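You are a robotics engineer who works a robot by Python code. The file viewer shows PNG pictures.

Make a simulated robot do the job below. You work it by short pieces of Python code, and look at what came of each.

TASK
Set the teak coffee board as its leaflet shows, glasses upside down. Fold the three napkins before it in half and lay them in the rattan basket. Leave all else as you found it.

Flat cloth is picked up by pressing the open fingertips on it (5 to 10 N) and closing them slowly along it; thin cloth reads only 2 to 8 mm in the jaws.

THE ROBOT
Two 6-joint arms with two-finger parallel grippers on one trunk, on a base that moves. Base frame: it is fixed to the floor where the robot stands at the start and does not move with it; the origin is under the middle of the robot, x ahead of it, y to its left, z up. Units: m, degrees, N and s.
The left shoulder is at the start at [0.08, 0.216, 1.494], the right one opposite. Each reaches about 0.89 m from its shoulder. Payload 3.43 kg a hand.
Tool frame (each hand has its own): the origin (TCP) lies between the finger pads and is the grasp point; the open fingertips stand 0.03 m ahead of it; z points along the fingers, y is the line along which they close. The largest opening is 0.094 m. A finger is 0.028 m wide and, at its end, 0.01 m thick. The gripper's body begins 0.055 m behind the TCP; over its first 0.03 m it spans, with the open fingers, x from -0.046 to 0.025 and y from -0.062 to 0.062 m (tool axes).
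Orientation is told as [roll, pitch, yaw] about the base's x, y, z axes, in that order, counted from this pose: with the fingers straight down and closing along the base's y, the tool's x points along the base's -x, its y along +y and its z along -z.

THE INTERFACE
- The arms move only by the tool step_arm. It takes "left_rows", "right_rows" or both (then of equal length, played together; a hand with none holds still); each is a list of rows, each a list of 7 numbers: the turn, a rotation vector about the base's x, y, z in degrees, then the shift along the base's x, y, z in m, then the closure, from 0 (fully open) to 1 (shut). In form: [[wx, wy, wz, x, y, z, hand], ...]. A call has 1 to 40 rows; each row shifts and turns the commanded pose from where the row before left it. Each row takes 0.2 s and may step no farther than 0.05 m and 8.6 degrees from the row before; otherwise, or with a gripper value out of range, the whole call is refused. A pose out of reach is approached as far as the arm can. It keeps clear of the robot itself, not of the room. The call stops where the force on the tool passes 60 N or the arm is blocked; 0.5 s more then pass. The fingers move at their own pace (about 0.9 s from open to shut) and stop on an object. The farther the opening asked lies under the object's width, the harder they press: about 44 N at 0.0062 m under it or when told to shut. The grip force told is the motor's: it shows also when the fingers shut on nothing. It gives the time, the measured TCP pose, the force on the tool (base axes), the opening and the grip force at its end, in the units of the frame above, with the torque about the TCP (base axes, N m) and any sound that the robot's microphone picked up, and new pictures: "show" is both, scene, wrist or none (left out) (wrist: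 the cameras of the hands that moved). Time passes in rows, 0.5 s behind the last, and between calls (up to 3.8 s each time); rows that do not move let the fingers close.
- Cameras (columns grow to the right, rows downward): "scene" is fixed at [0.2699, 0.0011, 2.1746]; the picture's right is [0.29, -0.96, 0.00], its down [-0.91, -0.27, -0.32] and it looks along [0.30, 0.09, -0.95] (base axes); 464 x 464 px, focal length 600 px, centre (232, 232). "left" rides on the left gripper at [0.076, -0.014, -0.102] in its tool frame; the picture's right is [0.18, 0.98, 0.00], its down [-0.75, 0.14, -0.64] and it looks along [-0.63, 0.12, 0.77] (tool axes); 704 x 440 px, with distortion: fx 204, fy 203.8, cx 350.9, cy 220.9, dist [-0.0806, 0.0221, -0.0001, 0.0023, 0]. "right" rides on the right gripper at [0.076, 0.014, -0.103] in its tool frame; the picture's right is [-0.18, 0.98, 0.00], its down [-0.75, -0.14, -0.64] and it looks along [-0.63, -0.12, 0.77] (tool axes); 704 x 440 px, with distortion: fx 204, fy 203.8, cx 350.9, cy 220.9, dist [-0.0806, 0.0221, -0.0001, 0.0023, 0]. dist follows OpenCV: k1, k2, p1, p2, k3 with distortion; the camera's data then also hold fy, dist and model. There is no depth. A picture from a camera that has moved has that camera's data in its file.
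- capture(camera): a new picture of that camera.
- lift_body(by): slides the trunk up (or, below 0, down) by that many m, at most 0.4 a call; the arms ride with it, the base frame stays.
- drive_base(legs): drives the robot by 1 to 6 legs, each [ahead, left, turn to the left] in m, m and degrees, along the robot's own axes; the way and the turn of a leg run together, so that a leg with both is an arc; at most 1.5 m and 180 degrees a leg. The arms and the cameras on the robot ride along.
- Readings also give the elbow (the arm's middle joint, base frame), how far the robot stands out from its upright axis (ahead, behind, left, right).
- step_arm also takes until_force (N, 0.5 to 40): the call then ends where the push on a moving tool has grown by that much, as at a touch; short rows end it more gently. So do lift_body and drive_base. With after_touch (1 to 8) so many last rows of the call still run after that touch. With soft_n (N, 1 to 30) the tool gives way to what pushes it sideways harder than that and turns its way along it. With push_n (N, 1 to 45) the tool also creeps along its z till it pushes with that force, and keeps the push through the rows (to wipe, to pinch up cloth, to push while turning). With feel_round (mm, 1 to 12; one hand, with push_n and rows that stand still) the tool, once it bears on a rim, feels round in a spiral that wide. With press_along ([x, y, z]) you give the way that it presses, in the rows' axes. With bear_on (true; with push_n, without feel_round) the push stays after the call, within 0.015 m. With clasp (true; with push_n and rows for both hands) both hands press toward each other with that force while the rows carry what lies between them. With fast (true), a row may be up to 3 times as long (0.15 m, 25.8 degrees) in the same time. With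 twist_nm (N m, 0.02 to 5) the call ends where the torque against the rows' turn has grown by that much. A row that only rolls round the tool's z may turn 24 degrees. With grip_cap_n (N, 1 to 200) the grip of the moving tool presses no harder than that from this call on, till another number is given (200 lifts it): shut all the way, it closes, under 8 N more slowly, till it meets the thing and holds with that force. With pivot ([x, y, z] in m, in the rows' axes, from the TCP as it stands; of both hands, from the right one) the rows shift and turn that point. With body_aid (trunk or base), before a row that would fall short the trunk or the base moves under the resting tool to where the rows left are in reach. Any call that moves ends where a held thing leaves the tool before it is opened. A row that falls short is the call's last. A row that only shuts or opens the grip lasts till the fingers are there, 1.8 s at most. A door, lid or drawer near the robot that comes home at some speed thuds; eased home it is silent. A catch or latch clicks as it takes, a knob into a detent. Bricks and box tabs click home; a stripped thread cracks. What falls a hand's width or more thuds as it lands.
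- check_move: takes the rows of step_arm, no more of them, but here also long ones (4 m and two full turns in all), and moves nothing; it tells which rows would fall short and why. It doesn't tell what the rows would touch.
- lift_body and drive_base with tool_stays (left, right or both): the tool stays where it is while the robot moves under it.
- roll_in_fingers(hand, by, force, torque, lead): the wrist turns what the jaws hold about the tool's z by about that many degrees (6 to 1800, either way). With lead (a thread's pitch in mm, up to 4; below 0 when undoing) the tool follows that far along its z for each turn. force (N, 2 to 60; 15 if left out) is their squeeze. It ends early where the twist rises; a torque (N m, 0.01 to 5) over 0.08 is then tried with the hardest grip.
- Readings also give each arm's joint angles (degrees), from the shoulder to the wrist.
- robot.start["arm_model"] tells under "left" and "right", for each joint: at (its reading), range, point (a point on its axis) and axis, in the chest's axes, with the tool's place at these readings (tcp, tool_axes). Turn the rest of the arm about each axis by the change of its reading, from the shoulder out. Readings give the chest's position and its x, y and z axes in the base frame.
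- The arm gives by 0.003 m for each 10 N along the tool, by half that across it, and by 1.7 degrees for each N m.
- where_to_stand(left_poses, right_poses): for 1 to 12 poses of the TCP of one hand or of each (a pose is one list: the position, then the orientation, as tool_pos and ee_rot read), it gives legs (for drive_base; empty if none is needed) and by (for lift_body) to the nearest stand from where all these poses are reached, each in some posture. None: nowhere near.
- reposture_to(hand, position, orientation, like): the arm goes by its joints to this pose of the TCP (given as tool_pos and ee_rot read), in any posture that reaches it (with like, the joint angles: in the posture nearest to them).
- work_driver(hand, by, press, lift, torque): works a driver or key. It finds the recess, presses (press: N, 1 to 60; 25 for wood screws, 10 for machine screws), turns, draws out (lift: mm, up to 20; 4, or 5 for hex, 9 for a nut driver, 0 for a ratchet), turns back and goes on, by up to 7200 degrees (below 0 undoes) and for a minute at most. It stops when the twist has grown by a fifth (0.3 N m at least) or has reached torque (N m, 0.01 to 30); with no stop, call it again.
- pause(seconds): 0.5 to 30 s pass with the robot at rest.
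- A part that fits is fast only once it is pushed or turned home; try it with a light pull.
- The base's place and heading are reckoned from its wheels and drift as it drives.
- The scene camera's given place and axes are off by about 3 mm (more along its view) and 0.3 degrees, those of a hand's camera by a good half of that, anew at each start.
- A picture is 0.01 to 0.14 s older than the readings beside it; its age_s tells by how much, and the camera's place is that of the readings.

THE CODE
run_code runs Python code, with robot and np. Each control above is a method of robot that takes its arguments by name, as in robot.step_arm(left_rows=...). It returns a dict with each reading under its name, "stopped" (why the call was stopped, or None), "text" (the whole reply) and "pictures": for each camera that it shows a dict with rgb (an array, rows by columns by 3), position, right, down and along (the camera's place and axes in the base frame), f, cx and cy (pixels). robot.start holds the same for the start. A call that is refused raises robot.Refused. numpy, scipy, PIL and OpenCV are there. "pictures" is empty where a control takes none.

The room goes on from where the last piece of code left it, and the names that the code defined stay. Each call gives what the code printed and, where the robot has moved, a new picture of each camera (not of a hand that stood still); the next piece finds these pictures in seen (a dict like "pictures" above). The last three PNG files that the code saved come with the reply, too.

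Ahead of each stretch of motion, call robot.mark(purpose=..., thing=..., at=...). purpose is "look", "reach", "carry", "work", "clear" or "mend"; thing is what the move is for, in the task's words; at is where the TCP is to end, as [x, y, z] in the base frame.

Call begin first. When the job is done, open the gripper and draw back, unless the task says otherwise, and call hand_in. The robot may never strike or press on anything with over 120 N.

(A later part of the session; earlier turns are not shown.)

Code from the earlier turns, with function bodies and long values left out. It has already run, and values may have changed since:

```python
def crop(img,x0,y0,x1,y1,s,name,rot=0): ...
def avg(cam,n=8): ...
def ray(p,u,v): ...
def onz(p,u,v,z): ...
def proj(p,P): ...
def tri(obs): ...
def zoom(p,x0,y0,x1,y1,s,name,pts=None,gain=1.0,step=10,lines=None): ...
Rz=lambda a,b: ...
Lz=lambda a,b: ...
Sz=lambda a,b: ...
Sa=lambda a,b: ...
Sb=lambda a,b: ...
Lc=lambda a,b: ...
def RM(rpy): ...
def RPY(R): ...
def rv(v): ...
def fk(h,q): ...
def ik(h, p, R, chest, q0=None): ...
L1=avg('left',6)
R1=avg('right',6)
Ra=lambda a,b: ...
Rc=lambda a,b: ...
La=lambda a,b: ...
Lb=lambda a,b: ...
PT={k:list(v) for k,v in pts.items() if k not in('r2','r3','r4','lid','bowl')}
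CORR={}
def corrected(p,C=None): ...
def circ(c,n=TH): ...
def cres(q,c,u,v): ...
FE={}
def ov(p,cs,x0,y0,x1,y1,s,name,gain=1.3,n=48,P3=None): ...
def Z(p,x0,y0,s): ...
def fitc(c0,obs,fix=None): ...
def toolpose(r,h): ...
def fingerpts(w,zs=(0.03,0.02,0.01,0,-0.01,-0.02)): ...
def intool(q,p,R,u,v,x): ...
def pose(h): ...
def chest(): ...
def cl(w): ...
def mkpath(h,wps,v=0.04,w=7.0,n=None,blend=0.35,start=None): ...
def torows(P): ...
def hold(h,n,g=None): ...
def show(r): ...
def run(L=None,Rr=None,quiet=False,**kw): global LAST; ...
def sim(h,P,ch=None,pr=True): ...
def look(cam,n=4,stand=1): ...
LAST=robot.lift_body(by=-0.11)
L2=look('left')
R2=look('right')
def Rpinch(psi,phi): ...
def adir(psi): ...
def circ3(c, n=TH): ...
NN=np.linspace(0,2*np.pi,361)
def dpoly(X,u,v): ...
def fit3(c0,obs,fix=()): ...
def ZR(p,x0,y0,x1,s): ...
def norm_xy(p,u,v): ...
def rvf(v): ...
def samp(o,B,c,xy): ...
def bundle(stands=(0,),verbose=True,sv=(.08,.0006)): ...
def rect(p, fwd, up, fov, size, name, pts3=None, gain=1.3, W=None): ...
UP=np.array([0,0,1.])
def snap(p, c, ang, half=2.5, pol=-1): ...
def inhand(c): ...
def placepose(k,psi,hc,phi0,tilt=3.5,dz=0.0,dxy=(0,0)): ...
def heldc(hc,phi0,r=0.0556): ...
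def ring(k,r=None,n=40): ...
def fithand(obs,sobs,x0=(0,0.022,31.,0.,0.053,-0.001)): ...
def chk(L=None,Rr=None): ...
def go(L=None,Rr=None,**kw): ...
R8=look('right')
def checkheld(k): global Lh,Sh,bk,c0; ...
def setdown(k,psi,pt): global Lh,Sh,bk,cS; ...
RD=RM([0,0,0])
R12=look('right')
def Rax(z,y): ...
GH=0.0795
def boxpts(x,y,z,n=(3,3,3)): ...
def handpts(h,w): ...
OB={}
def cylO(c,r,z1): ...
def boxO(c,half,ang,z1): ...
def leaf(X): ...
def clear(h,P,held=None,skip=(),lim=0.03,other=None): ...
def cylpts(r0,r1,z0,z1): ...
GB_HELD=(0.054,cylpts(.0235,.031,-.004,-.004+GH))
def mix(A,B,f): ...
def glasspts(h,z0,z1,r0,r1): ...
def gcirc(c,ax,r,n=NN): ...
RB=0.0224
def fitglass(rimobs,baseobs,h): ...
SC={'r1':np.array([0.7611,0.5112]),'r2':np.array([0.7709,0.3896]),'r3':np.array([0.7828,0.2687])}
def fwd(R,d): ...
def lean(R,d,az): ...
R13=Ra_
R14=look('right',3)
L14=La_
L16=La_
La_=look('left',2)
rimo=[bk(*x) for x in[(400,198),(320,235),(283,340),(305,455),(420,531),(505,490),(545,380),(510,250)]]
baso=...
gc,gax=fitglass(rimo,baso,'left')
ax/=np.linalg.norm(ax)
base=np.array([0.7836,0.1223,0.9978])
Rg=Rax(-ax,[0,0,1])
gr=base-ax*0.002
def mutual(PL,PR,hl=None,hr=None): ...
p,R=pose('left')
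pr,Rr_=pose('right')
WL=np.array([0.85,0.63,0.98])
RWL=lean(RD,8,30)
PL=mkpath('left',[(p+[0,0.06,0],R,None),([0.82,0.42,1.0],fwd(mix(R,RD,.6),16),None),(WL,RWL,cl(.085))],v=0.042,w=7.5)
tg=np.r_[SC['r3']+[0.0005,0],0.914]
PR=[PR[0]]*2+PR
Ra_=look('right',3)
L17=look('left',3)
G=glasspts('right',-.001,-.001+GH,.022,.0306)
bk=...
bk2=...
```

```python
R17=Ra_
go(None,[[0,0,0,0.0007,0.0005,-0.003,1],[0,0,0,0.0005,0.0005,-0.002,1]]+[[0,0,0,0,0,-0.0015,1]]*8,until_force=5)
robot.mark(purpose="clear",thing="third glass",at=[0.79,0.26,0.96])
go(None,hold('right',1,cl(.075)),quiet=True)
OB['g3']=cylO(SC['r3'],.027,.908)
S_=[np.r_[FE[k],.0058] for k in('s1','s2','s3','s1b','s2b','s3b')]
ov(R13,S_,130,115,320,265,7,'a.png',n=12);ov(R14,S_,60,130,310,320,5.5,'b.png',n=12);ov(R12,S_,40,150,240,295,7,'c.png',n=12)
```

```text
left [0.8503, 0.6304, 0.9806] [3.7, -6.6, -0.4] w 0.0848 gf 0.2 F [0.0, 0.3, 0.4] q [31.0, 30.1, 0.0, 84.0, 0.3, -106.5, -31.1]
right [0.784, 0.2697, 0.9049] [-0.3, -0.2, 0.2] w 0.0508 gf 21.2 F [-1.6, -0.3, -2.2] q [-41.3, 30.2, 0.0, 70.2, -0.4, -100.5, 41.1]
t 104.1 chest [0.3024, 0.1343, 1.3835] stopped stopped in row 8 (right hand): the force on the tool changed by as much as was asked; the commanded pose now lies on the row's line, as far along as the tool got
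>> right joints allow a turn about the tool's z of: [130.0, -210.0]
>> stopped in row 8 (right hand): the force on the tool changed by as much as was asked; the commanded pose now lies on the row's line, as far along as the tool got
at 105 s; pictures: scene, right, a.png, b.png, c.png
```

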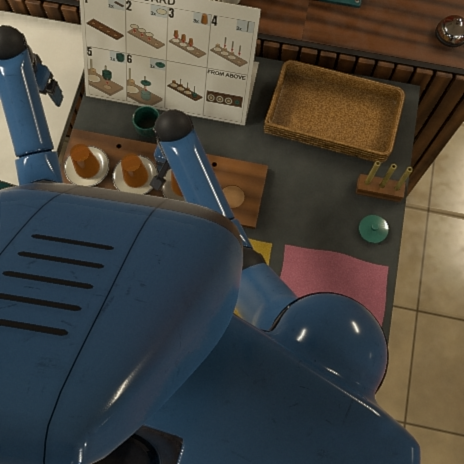

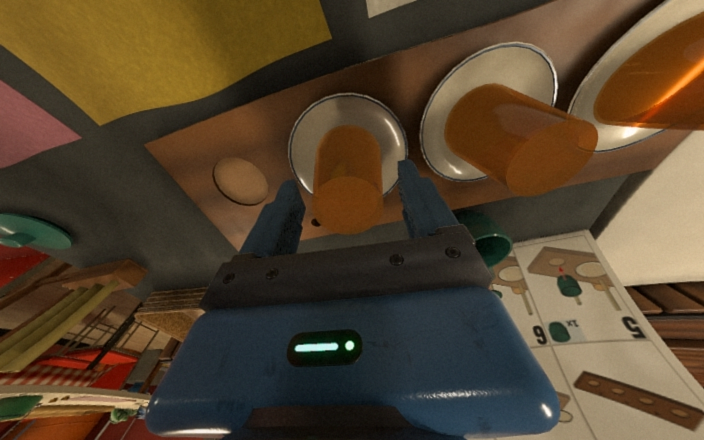

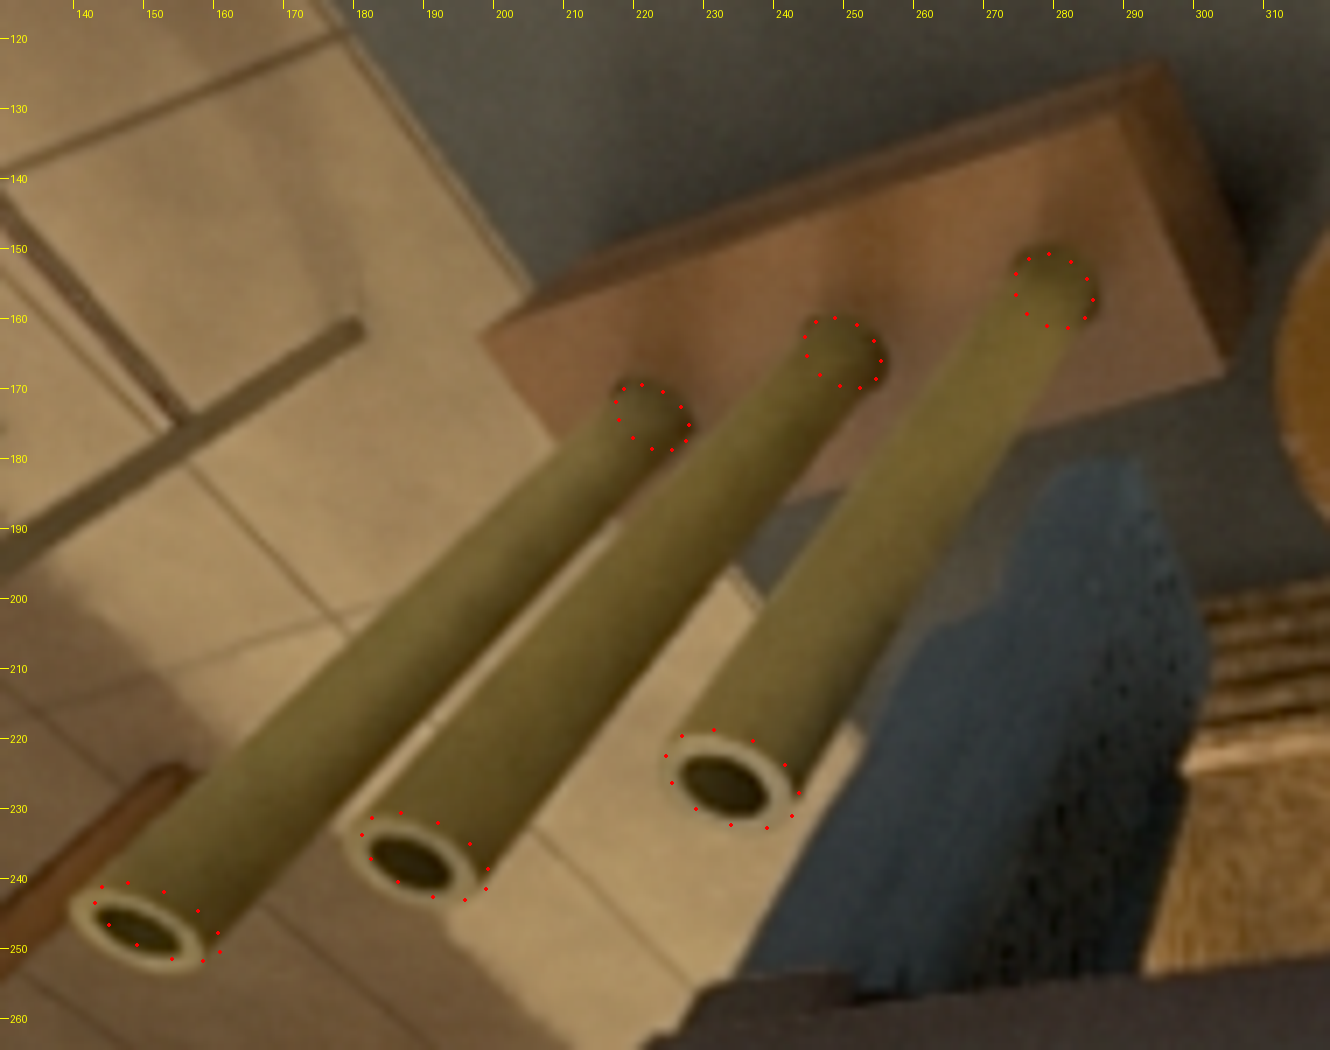

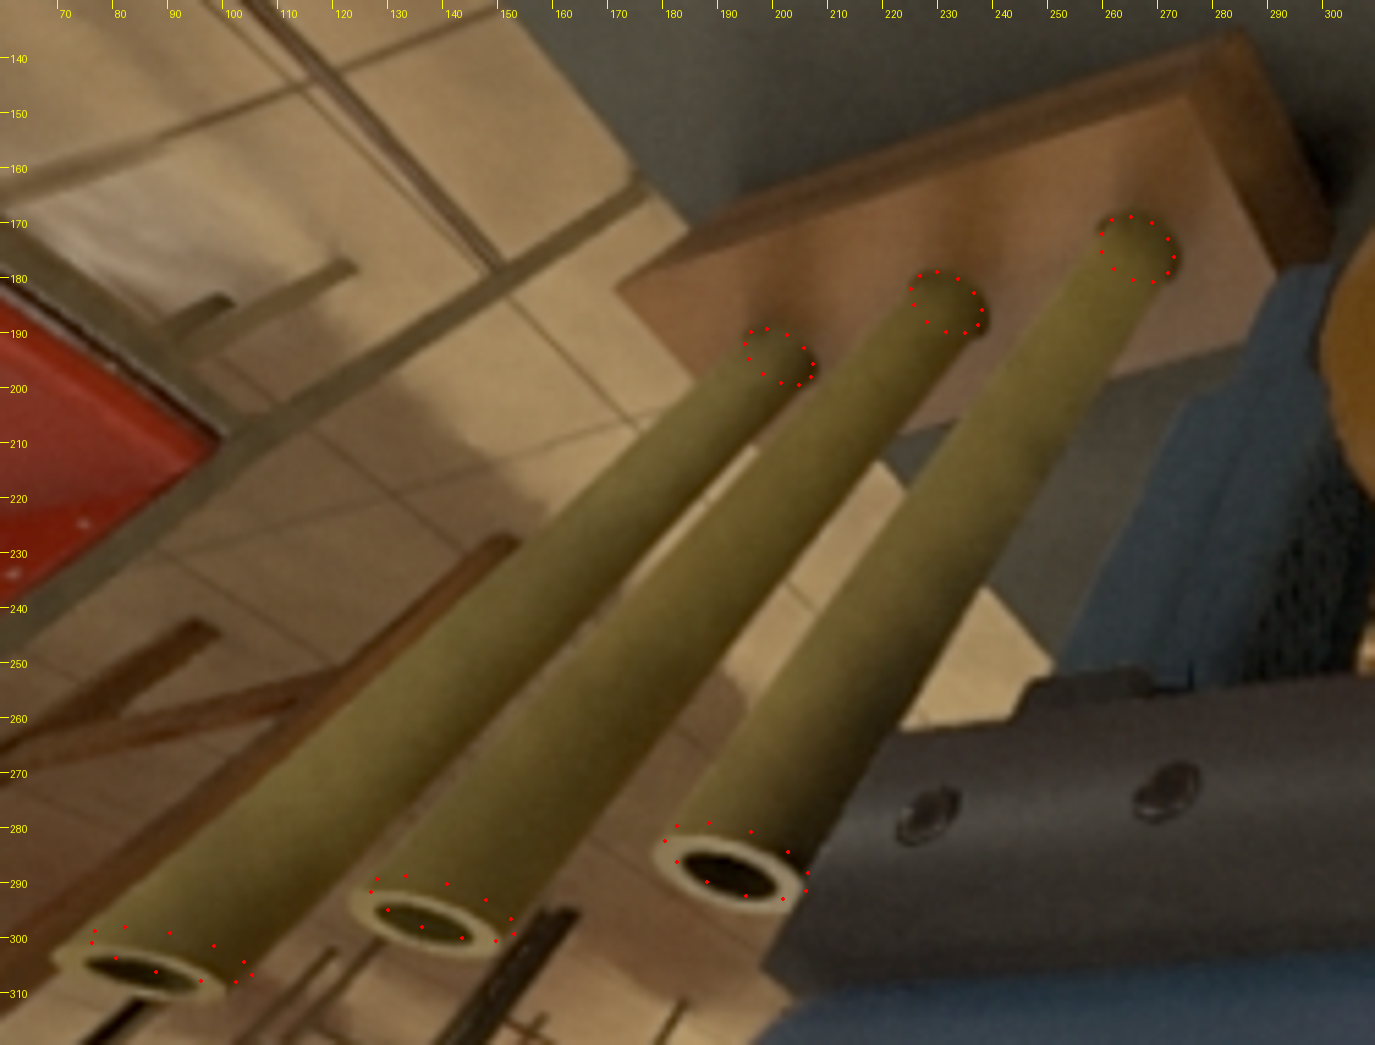

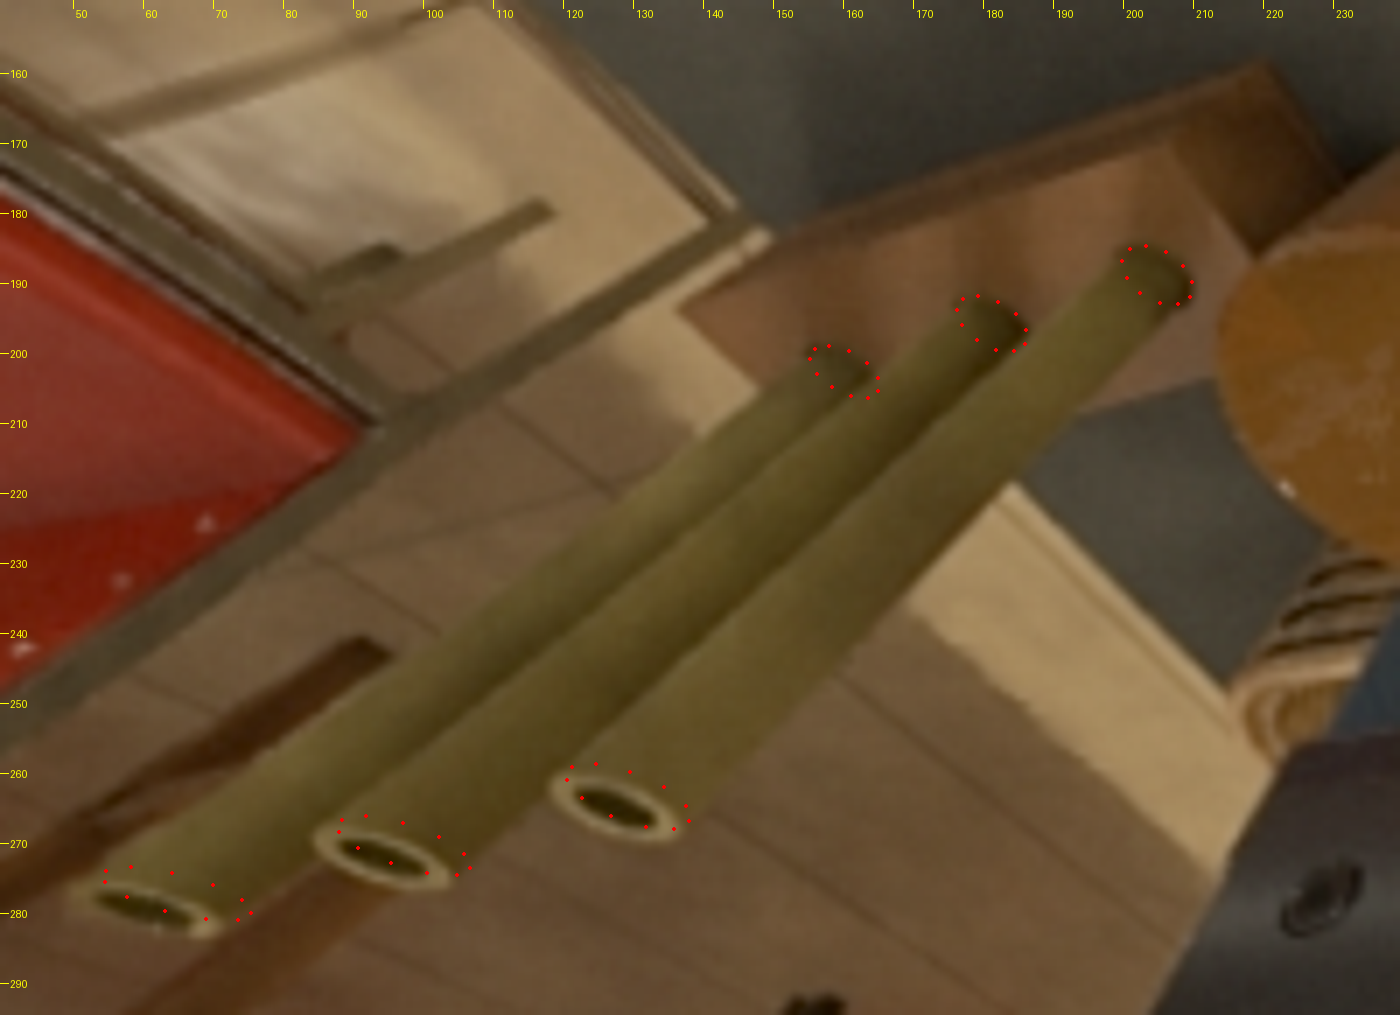

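```python
a=Z(R13,130,115,7);b=Z(R14,60,130,5.5);c=Z(R12,40,150,7)
PT['s1']+=[a(724,786),b(728,875),c(617,808)];PT['s2']+=[a(411,863),b(423,924),c(383,858)];PT['s3']+=[a(137,931),b(140,973),c(143,909)]
PT['s1b']+=[a(1055,287),b(1138,247),c(1153,274)];PT['s2b']+=[a(845,352),b(948,302),c(990,322)];PT['s3b']+=[a(652,415),b(779,355),c(840,369)]
def holeobs(p,k,r=0.0068,half=3.0):
    c=np.r_[FE[k][:3],r,0,0]
    for it in range(2):
        o=snap(p,c,np.radians(np.r_[0:360:20]),half=half if it==0 else 1.5,pol=1);c,e=fit3(c,o,fix=(2,4,5))
    return c,np.abs(e).max(),len(o)
for nm,p,ks in[('L1',L1,'123'),('L2',L2,'123'),('R1',R1,'3'),('R2',R2,'3'),('R8',R8,'3'),('R12',R12,'3'),('L14',L14,'123'),('L16',L16,'12'),('L17',L17,'12')]:
    for k in ks:
        try:
            c,e,n=holeobs(p,'h'+k);print(nm,k,c[:4],e,n,np.round((c[:2]-FE['h'+k][:2])*1000,1))
            if nm not in('L1','L2','R1') and e<1 and n>12: u,v=proj(corrected(p),c[:3])[0];PT['h'+k].append((p,u,v))
        except Exception as ex: print(nm,k,ex)
bundle(verbose=False)
for k in('s1','s2','s3','s1b','s2b','s3b','h1','h2','h3','r4','bowl','lid','knob'): print(k,FE[k])
print(CORR['left'],CORR['right'])
```

```text
L1 1 [0.8403 0.4574 0.8154 0.0065] 0.1 18 [0.4 0.1]
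L1 2 [0.8505 0.3354 0.8154 0.0063] 0.1 18 [ 0.4 -0. ]
L1 3 [0.861  0.2132 0.8155 0.0064] 0.1 18 [ 0.6 -0.2]
L2 1 [0.8401 0.4571 0.8154 0.0067] 0.1 18 [ 0.2 -0.2]
L2 2 [0.8503 0.3353 0.8154 0.0067] 0.1 18 [ 0.2 -0.2]
L2 3 [0.8607 0.213  0.8155 0.0067] 0.2 18 [ 0.2 -0.4]
R1 3 [0.8609 0.2136 0.8155 0.0064] 0.2 18 [0.5 0.2]
R2 3 [0.8609 0.2143 0.8155 0.0066] 0.2 18 [0.5 0.9]
R8 3 [0.8613 0.2147 0.8155 0.0067] 0.2 18 [0.9 1.3]
R12 3 [0.861  0.2141 0.8155 0.0068] 0.1 18 [0.6 0.6]
L14 1 [0.8418 0.4566 0.8154 0.0065] 0.1 18 [ 1.9 -0.7]
L14 2 [0.8524 0.3342 0.8154 0.0067] 0.2 18 [ 2.3 -1.3]
L14 3 [0.8628 0.2118 0.8155 0.0067] 0.2 18 [ 2.4 -1.6]
L16 1 [0.841  0.4563 0.8154 0.0068] 0.1 18 [ 1.1 -0.9]
L16 2 [0.8514 0.3339 0.8154 0.0068] 0.2 18 [ 1.3 -1.6]
L17 1 [0.8417 0.4558 0.8154 0.0068] 0.2 18 [ 1.8 -1.5]
L17 2 [0.8521 0.3333 0.8154 0.0067] 0.2 18 [ 2.  -2.1]
cost 106.88451094191004 309
s1 [ 0.9132 -0.1566  0.9415]
s2 [ 0.916  -0.1922  0.9417]
s3 [ 0.9188 -0.2279  0.9418]
s1b [ 0.9132 -0.1574  0.8308]
s2b [ 0.9157 -0.1931  0.8311]
s3b [ 0.9189 -0.2292  0.831 ]
h1 [0.8403 0.4572 0.8167]
h2 [0.8502 0.3357 0.8167]
h3 [0.8604 0.2139 0.8167]
r4 [0.7919 0.1482 0.8166 0.03  ]
bowl [0.917  0.4068 0.8526 0.0334]
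lid [ 0.8123 -0.2009  0.8053  0.0359]
knob [ 0.8105 -0.1995  0.827 ]
[-0.0774 -0.016   0.1264  0.0003 -0.001   0.0001] [-0.0063 -0.001   0.0934  0.0016  0.0006 -0.0018]
at 105 s; pictures: none, as the robot has not moved
```

```python
def Rlean(th,az): return rv([0,0,az])@fwd(RD,th)
def strawgrasp(k,th,az=4.5):
    R=Rlean(th,az);f=0.018/0.111;cr=FE[k]*(1-f)+FE[k+'b']*f;return cr-0.015*R[:,2],R
TH1=35
gs,Rs=strawgrasp('s1',TH1);print(gs)
pr,Rr_=pose('right')
PR=mkpath('right',[(pr+[0,0,0.06],Rr_,None),([0.83,0.0,1.0],mix(Rr_,Rs,.6),cl(.035)),(gs-Rs[:,2]*0.075,Rs,cl(.023)),(gs-Rs[:,2]*0.042,Rs,cl(.023))],v=0.042,blend=.3)
sim('right',PR);clear('right',PR+[(gs,Rs,cl(.023))])
for k,th,az in(('h1',35,50),('h2',28,42),('h3',20,32)):
    R=Rlean(th,az)
    for z in(0.925,0.99): print(k,z,*ik('right',np.r_[FE[k][:2],z]-0.015*R[:,2],R,chest()))
robot.mark(purpose="reach",thing="first straw",at=list(map(float,gs)))
go(None,torows(PR))
Ra_=look('right',3)
def tips(h,w):
    p,R=pose(h);return np.array([[x,s*w/2,z] for x in(.013,) for s in(1,-1) for z in(.032,.022,.012)])@R.T+p
def srings(ks): return np.vstack([ring(k,.006,12) for k in ks])
bk=rect(Ra_,FE['s1']-[0,0,.03],UP,70,(1100,1000),'a.png',np.vstack([srings(['s1','s2','s3','s1b','s2b','s3b']),tips('right',LAST['right_width'])]))
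```

```text
[ 0.9046 -0.1574  0.9358]
right 15 rows; err 0.0 elbow z 1.029 max dq 7 end q [ 13.   8. 108.  10. -83. -16.] min [ -41.    7.   70.   -5. -112.  -16.] max [ 13.  30. 117.  10. -83.  41.]
right {'s1': (0.005, 16), 's2': (0.008, 16), 'g3': (0.01, 2)}
h1 0.925 [-49.5338  40.144    0.      51.9208   0.3048 -57.0761  -0.5292] 3.592098229443858e-13 [0.5524 0.118  1.1307]
h1 0.99 [-49.5328  40.4315   0.      63.0666   0.2754 -68.5093  -0.4641] 1.2120309051614e-08 [0.5532 0.119  1.132 ]
h2 0.925 [-41.637   28.5358   0.      74.5816   0.1662 -75.1292  -0.3429] 1.7115425035404922e-13 [0.5361 0.0554 1.0832]
h2 0.99 [-41.6361  30.7963   0.      82.7015   0.1618 -85.5096  -0.3127] 4.7765713990606226e-08 [0.5449 0.0631 1.0915]
h3 0.925 [-31.6423  22.7114   0.      86.1846   0.1147 -88.9088  -0.3169] 7.520335505193552e-13 [0.5307 0.01   1.0639]
h3 0.99 [-31.6415  25.8504   0.      93.3867   0.1169 -99.2499  -0.2957] 8.64000263913154e-13 [0.5454 0.0191 1.0739]
left [0.8506, 0.6305, 0.9806] [3.7, -6.6, -0.4] w 0.0848 gf 0.1 F [0.7, 0.9, 0.5] q [31.0, 30.1, 0.0, 84.0, 0.3, -106.5, -31.1]
right [0.8804, -0.16, 0.9699] [-0.2, -34.9, 4.7] w 0.0228 gf 0.1 F [-1.3, 1.2, -3.0] q [13.0, 8.4, 0.0, 107.9, 9.9, -82.8, -15.9]
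t 108.6 chest [0.3028, 0.1344, 1.3836] stopped None
>> right joints allow a turn about the tool's z of: [180.0, -150.0]
at 109 s; pictures: scene, right, a.png
```

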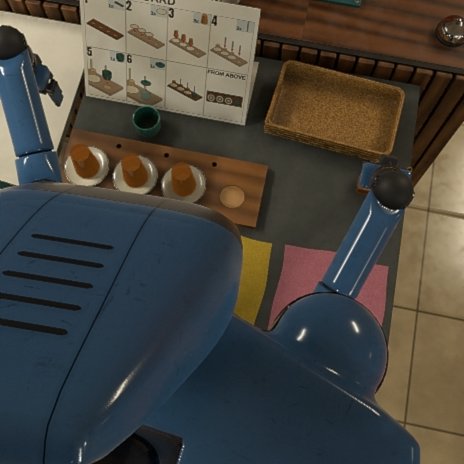

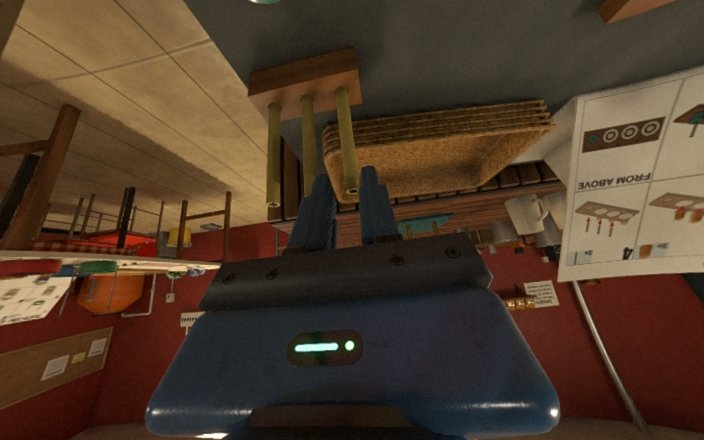

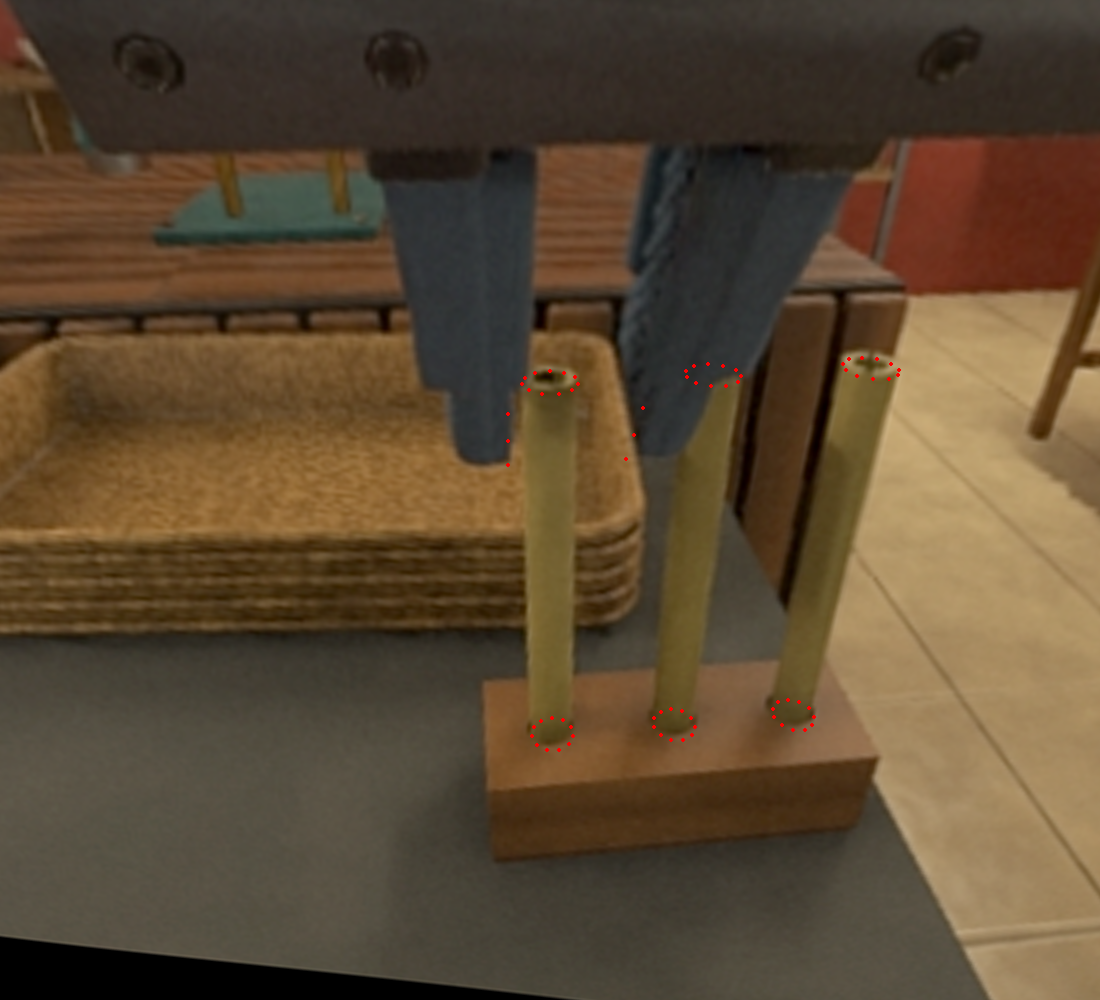

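```python
R18=Ra_
gs=gs+[0,0.001,0]
go(None,torows(mkpath('right',[(gs,Rs,None)],v=0.014))+hold('right',1,1),grip_cap_n=25,quiet=True);print(LAST['right_width'],pose('right')[0],gs,LAST['right_wrist_force'])
assert 0.007<LAST['right_width']<0.014
def strawheld(th,L=0.1245):
    d=Rlean(th,0).T@np.array([0,0,-1.]);return (0.012,np.array([np.array([0,0,.015])+d*s for s in np.linspace(0,L,8)]))
def holepose(k,th,az,zc): R=Rlean(th,az);return np.r_[FE[k][:2],zc]-0.015*R[:,2],R
del OB['s1']
pr,Rr_=pose('right')
hp,Rh=holepose('h1',TH1,50,0.953)
P1=mkpath('right',[(pr+[0,0,0.045],None,None)],v=0.016)
P2=mkpath('right',[(pr+[-0.01,0.03,0.062],None,None),([0.853,0.2,0.998],Rlean(TH1,32),None),(hp+[0,-0.015,0.028],Rh,None),(hp,Rh,None)],v=0.04,blend=.3,start=P1[-1])
sim('right',P1+P2[1:]);clear('right',P2,strawheld(TH1),lim=.04);mutual([(*pose('left'),0.1)],P2[-3:])
robot.mark(purpose="carry",thing="first straw",at=list(map(float,hp-[0,0,.028])))
go(None,torows(P1)+torows(P2))
def strawview(k,th,L=0.1245,left=True):
    global Ra_,La_,bk,bk2
    Ra_=look('right',4);p,R=pose('right');d=R@(Rlean(th,0).T@np.array([0,0,-1.]));e=p+R[:,2]*0.015+d*L
    X=np.vstack([gcirc(e,-d+1e-6,.006,NN[::30]),ring(k,.0068,12)])
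    bk=rect(Ra_,FE[k]+[0,0,.012],UP,26,(900,900),'a.png',X)
    if left: La_=look('left',4);bk2=rect(La_,FE[k]+[0,0,.012],UP,16,(900,900),'b.png',X)
    print('model end',e,FE[k])
strawview('h1',TH1)
```

```text
0.0112 [ 0.9039 -0.1561  0.9363] [ 0.9046 -0.1564  0.9358] [-1.3, 1.1, -0.5]
right 23 rows; err 0.0 elbow z 1.032 max dq 8 end q [-49.  40.  57.   0. -62.  -1.] min [-49.   9.  57.   0. -86. -16.] max [ 12.  40. 112.  10. -62.  -0.]
right {'table': (0.032, 18), 'board': (0.013, 18), 'sr2': (0.033, 16), 'sr3': (0.035, 12), 's2': (0.018, 0), 'block': (0.038, 2)}
mutual [0.113 0.09  0.085]
left [0.8505, 0.6303, 0.9806] [3.7, -6.6, -0.4] w 0.0848 gf 0.0 F [0.6, 1.0, 0.2] q [31.0, 30.1, 0.0, 84.0, 0.3, -106.5, -31.1]
right [0.8351, 0.4512, 0.9653] [0.2, -34.7, 49.9] w 0.0109 gf 22.0 F [-1.7, 4.2, -3.8] q [-49.5, 40.2, 0.0, 57.0, 0.5, -62.5, -0.6]
t 115.8 chest [0.3027, 0.1343, 1.3836] stopped None
>> right joints allow a turn about the tool's z of: [170.0, -170.0]
model end [0.8399 0.4575 0.8285] [0.8403 0.4572 0.8167]
at 116 s; pictures: scene, right, a.png, b.png
```

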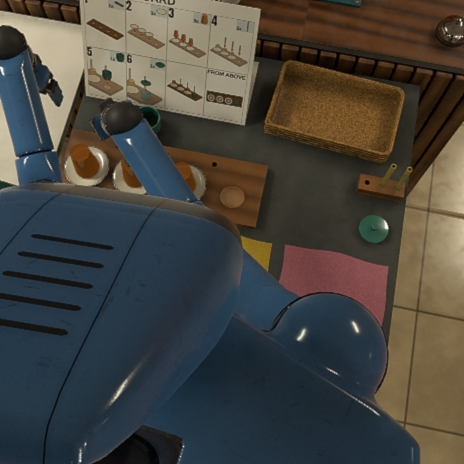

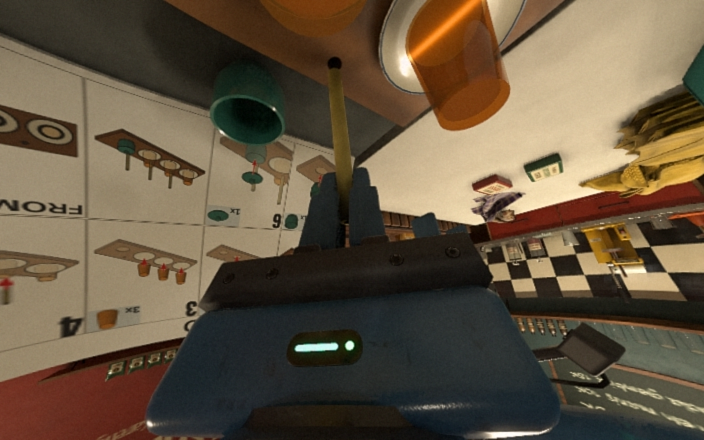

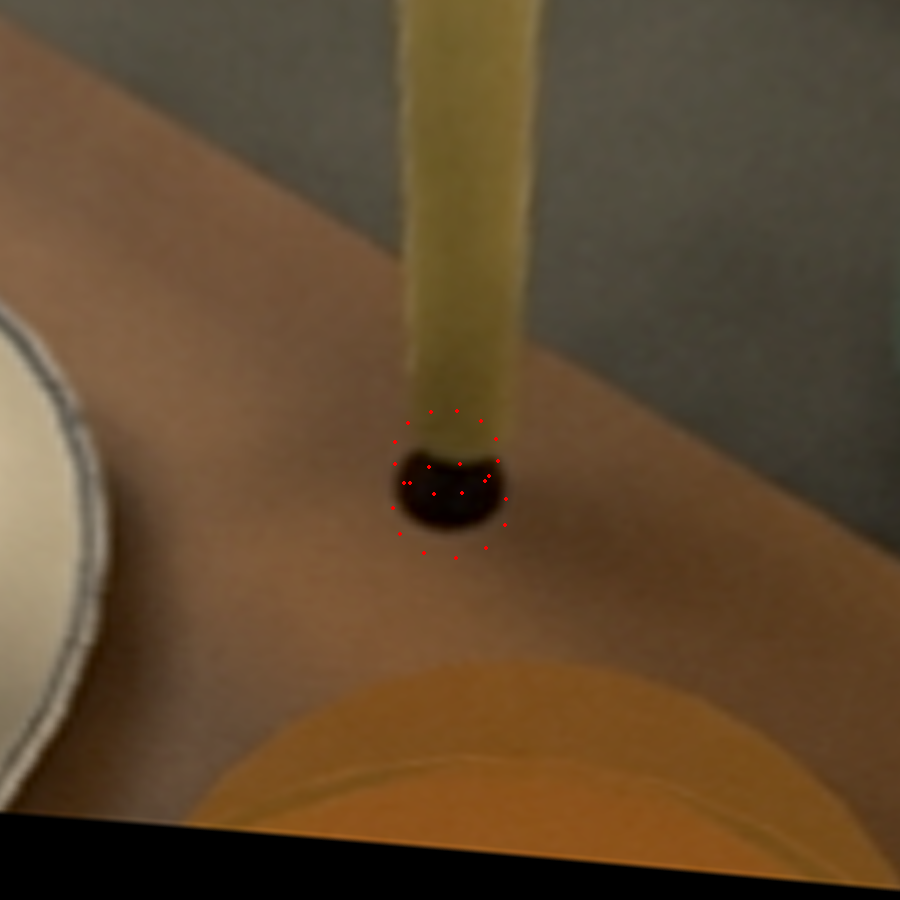

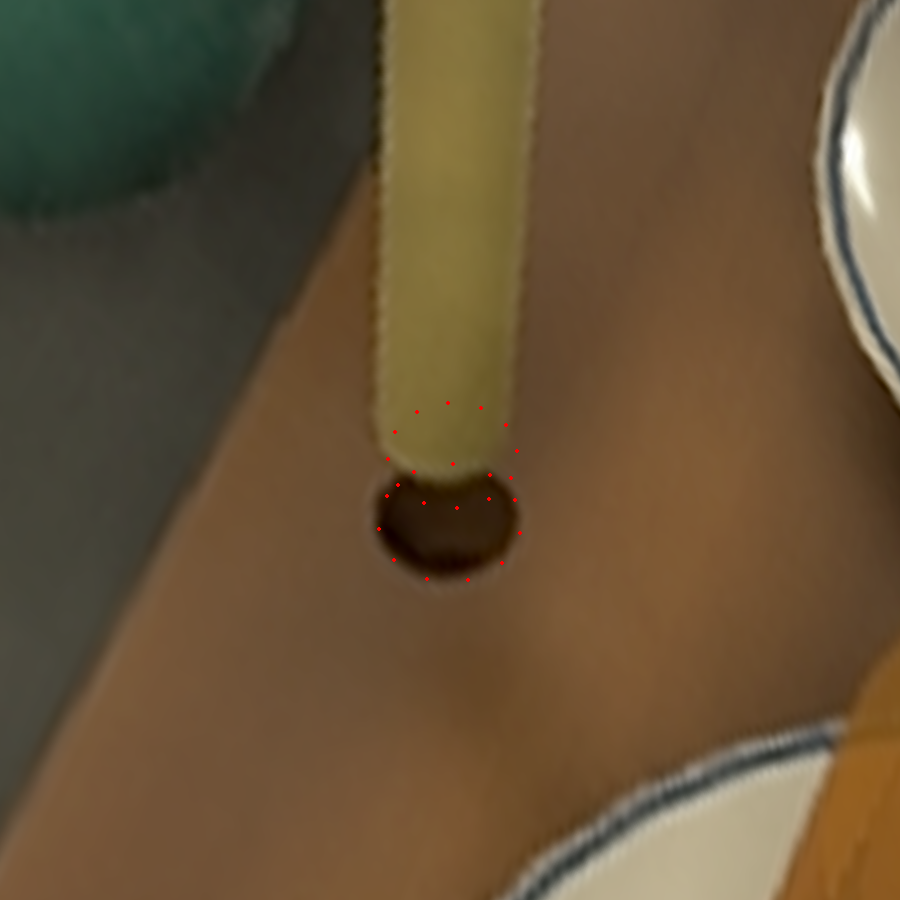

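```python
def rel(eR,hR,eL,hL):
    def T(a,b):
        a=bk(*a);b=bk2(*b);return tri([(corrected(a[0]),*a[1:]),(corrected(b[0]),*b[1:])])
    E,e1=T(eR,eL);Hh,e2=T(hR,hL);print('end',E,e1,'hole',Hh,e2,'diff',E-Hh);return E-Hh
d=rel((464,425),(450,487),(444,432),(448,521))
rows=[[0,0,0,-d[0],-d[1],-0.004,1],[0,0,0,0,0,-0.004,1],[0,0,0,0,0,-0.004,1]]+[[0,0,0,0,0,-0.002,1]]*13
z0=pose('right')[0][2]
go(None,rows,until_force=6);print('went down',z0-pose('right')[0][2])
strawview('h1',TH1,L=0.1205)
```

```text
end [0.8416 0.4571 0.8314] [0.0008, 0.0008] hole [0.8406 0.4583 0.8191] [0.0008, 0.0008] diff [ 0.001  -0.0012  0.0123]
left [0.8502, 0.6303, 0.9808] [3.7, -6.6, -0.4] w 0.0848 gf 0.0 F [1.2, 0.1, 1.4] q [31.0, 30.1, 0.0, 84.0, 0.3, -106.5, -31.1]
right [0.8345, 0.4522, 0.9363] [0.2, -34.6, 49.9] w 0.0109 gf 21.8 F [-2.1, 1.0, -2.2] q [-49.6, 40.7, 0.0, 51.0, 0.4, -57.0, -0.4]
t 119.2 chest [0.3024, 0.1342, 1.3835] stopped stopped in row 15 (right hand): the force on the tool changed by as much as was asked; the commanded pose now lies on the row's line, as far along as the tool got
>> right joints allow a turn about the tool's z of: [170.0, -170.0]
>> stopped in row 15 (right hand): the force on the tool changed by as much as was asked; the commanded pose now lies on the row's line, as far along as the tool got
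went down 0.029000000000000026
model end [0.8391 0.4583 0.8035] [0.8403 0.4572 0.8167]
at 119 s; pictures: scene, right, a.png, b.png
```

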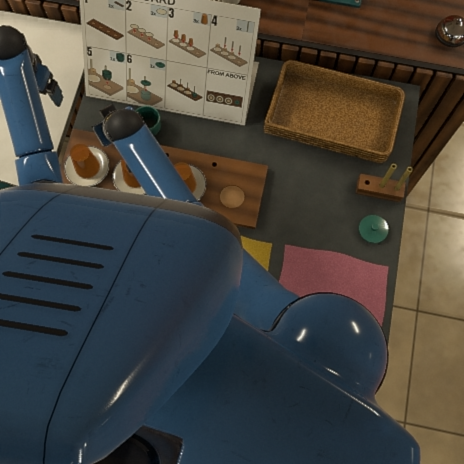

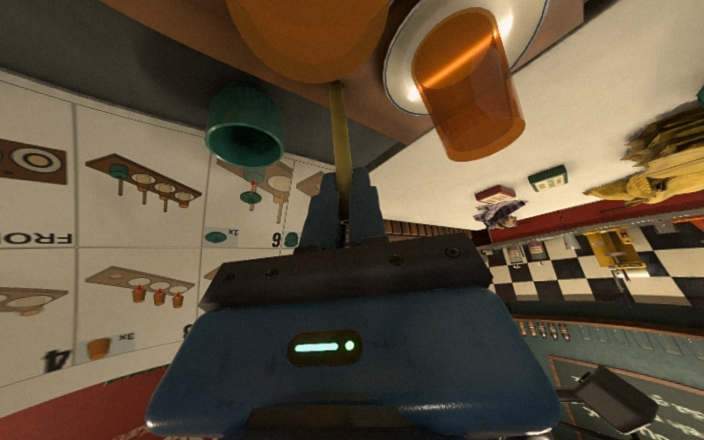

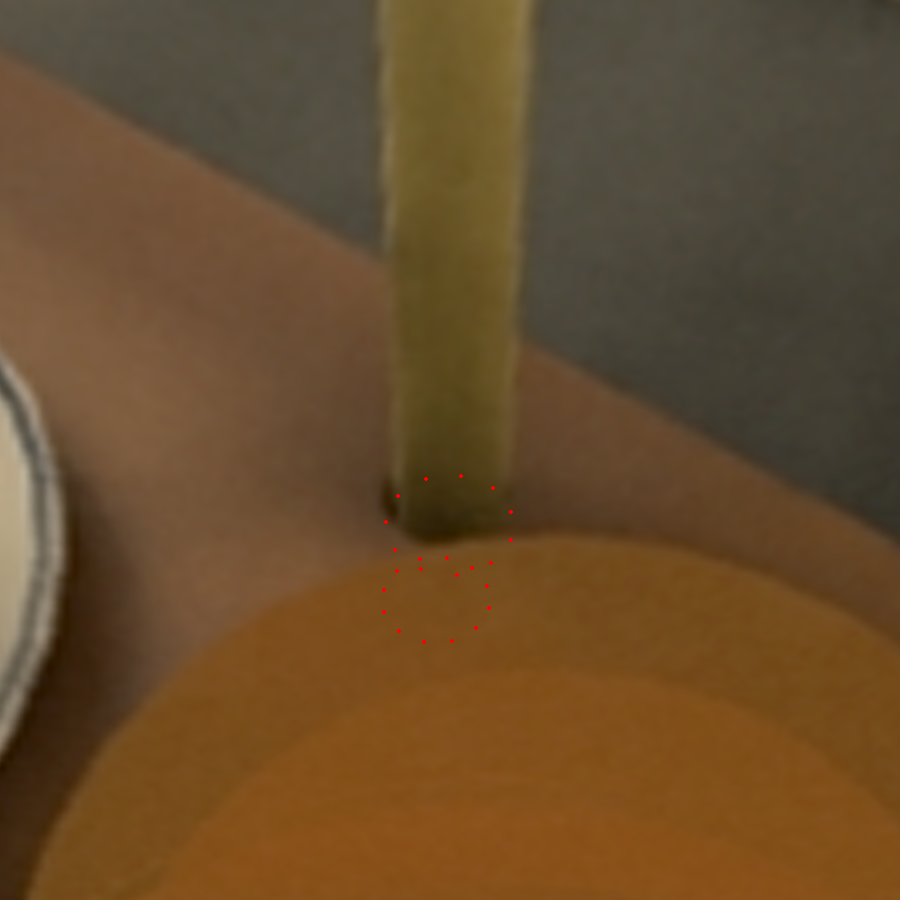

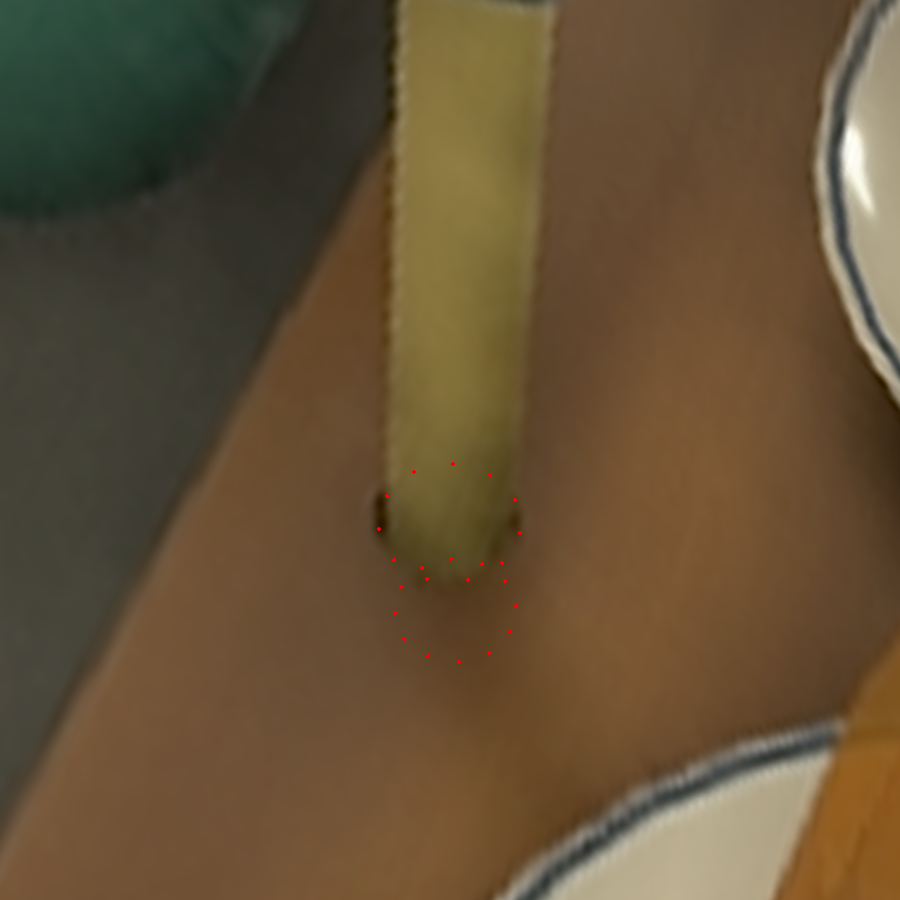

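```python
pr,Rr_=pose('right')
robot.mark(purpose="clear",thing="first straw",at=list(map(float,pr-Rr_[:,2]*0.06)))
go(None,hold('right',1,cl(.032)),quiet=True)
OB['t1']=cylO(FE['h1'].copy(),.012,.944)
TH2=30
gs,Rs=strawgrasp('s2',TH2);gs=gs+[0,0.001,0]
PR=mkpath('right',[(pr-Rr_[:,2]*0.06,Rr_,None),([0.84,0.05,1.0],mix(Rr_,Rs,.7),cl(.023)),(gs-Rs[:,2]*0.08,Rs,cl(.023)),(gs-Rs[:,2]*0.04,Rs,cl(.023))],v=0.044,blend=.3)
P2=mkpath('right',[(gs,Rs,None)],v=0.014,start=PR[-1])
sim('right',PR);clear('right',PR+P2)
robot.mark(purpose="reach",thing="second straw",at=list(map(float,gs)))
go(None,torows(PR))
Ra_=look('right',3)
bk=rect(Ra_,FE['s2']-[0,0,.03],UP,70,(1100,1000),'a.png',np.vstack([srings(['s2','s3','s1b','s2b','s3b']),tips('right',LAST['right_width'])]))
La_=look('left',3);bk2=rect(La_,FE['h1']+[0,0,.06],UP,45,(900,900),'b.png')
```

```text
right 18 rows; err 0.0 elbow z 1.029 max dq 11 end q [ 17.  14. 103.  10. -88. -19.] min [-50.   7.  51.  -1. -95. -19.] max [ 17.  41. 117.  11. -57.   2.]
right {'s2': (0.004, 22), 's3': (0.009, 24), 't1': (0.003, 0)}
left [0.8506, 0.6304, 0.9806] [3.7, -6.6, -0.4] w 0.0848 gf 0.0 F [0.8, -0.4, 0.9] q [31.0, 30.1, 0.0, 84.0, 0.3, -106.5, -31.1]
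right [0.8877, -0.1942, 0.9718] [0.1, -30.4, 4.5] w 0.0221 gf 0.1 F [-1.5, 0.4, -2.5] q [16.8, 13.2, 0.0, 103.4, 10.7, -88.0, -18.9]
t 124.2 chest [0.3028, 0.1343, 1.3836] stopped None
>> right joints allow a turn about the tool's z of: [190.0, -150.0]
at 124 s; pictures: scene, right, a.png, b.png
```

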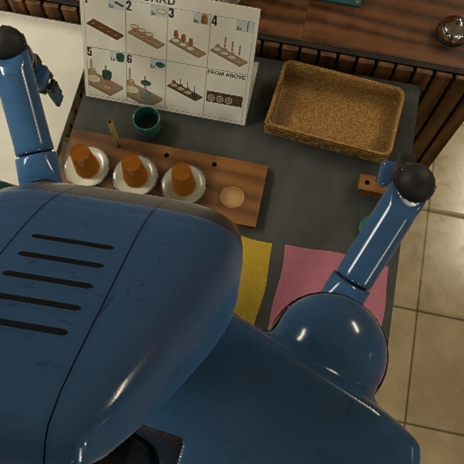

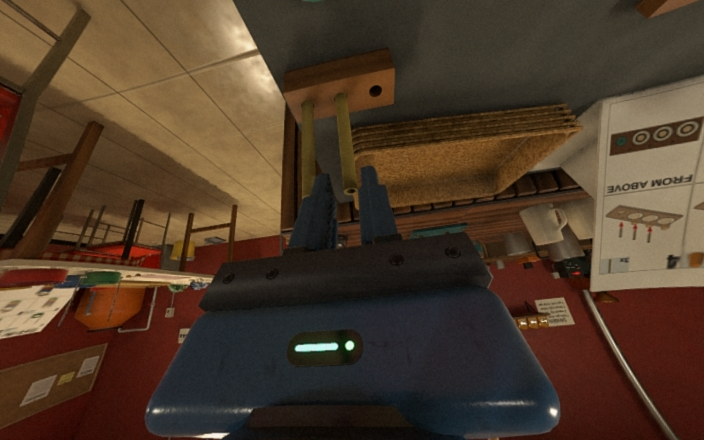

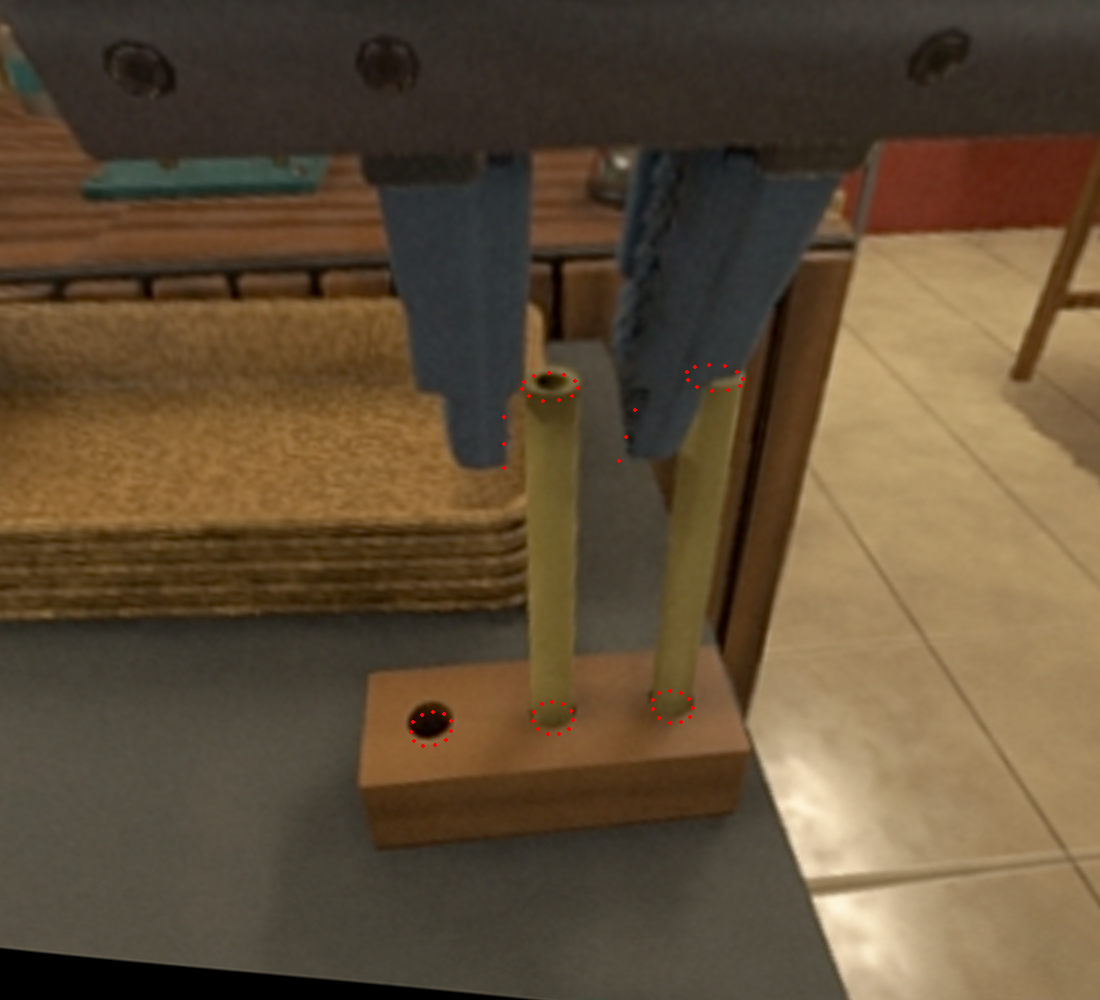

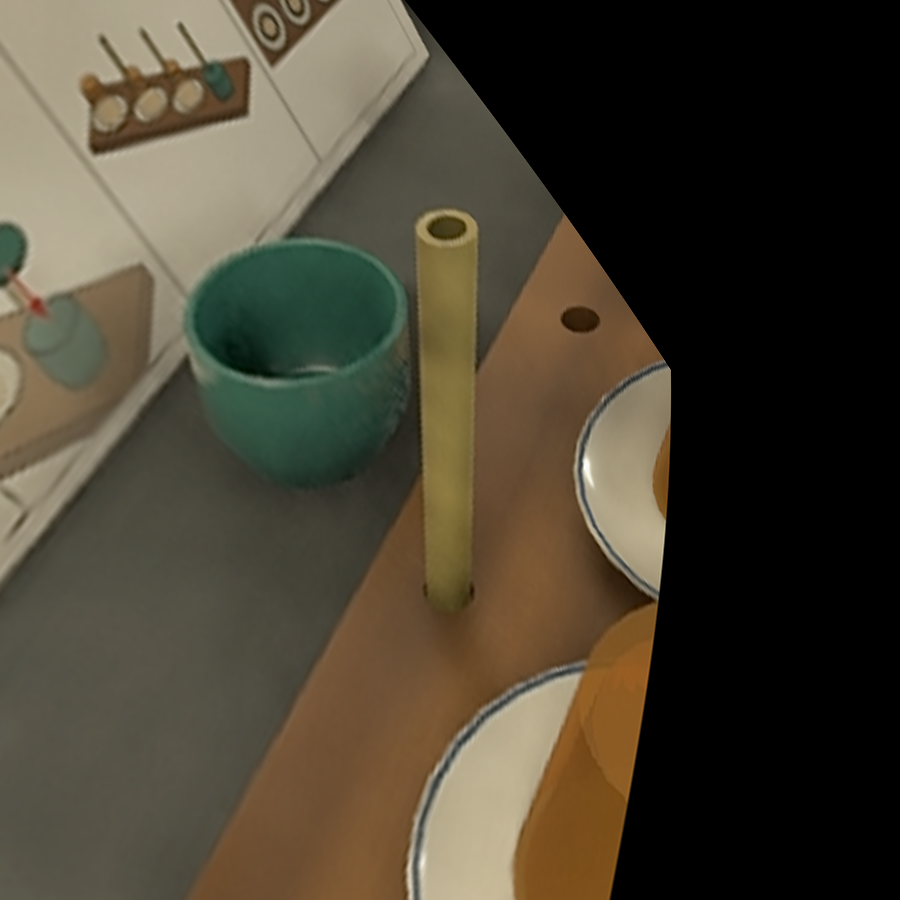

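```python
go(None,torows(mkpath('right',[(gs,Rs,None)],v=0.014))+hold('right',1,1),grip_cap_n=25,quiet=True);print(LAST['right_width'],pose('right')[0],gs,LAST['right_wrist_force'])
assert 0.007<LAST['right_width']<0.014
del OB['s2']
pr,Rr_=pose('right')
hp,Rh=holepose('h2',TH2,42,0.951);hp=hp+Rh[:,1]*0.0014
P1=mkpath('right',[(pr+[0,0,0.045],None,None)],v=0.016)
P2=mkpath('right',[(pr+[-0.01,0.03,0.06],None,None),([0.86,0.17,0.99],Rlean(TH2,30),None),(hp+[0,-0.015,0.026],Rh,None),(hp,Rh,None)],v=0.04,blend=.3,start=P1[-1])
sim('right',P1+P2[1:]);clear('right',P2,strawheld(TH2),lim=.04)
robot.mark(purpose="carry",thing="second straw",at=list(map(float,hp-[0,0,.027])))
go(None,torows(P1)+torows(P2))
strawview('h2',TH2,L=0.122)
```

```text
0.0109 [ 0.9089 -0.1917  0.9368] [ 0.9085 -0.192   0.9367] [-1.2, 1.2, -1.5]
right 21 rows; err 0.0 elbow z 1.037 max dq 5 end q [-42.  28.  80.   0. -78.  -0.] min [-42.  12.  80.   0. -92. -19.] max [ 15.  28. 109.  10. -78.  -0.]
right {'table': (0.03, 16), 'board': (0.011, 16), 'sr2': (0.039, 16), 'sr3': (0.029, 13), 's3': (0.018, 0), 'block': (0.026, 2)}
left [0.8504, 0.6303, 0.9807] [3.7, -6.6, -0.4] w 0.0848 gf 0.1 F [0.9, -0.3, 0.8] q [31.0, 30.1, 0.0, 84.0, 0.3, -106.5, -31.1]
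right [0.8435, 0.3322, 0.9634] [0.0, -30.0, 41.9] w 0.0109 gf 21.8 F [-1.3, 3.0, -2.8] q [-41.9, 28.0, 0.0, 79.5, -0.1, -77.5, 0.1]
t 131.7 chest [0.3026, 0.1341, 1.3836] stopped None
>> right joints allow a turn about the tool's z of: [170.0, -170.0]
model end [0.8491 0.3372 0.8284] [0.8502 0.3357 0.8167]
at 132 s; pictures: scene, right, a.png, b.png
```

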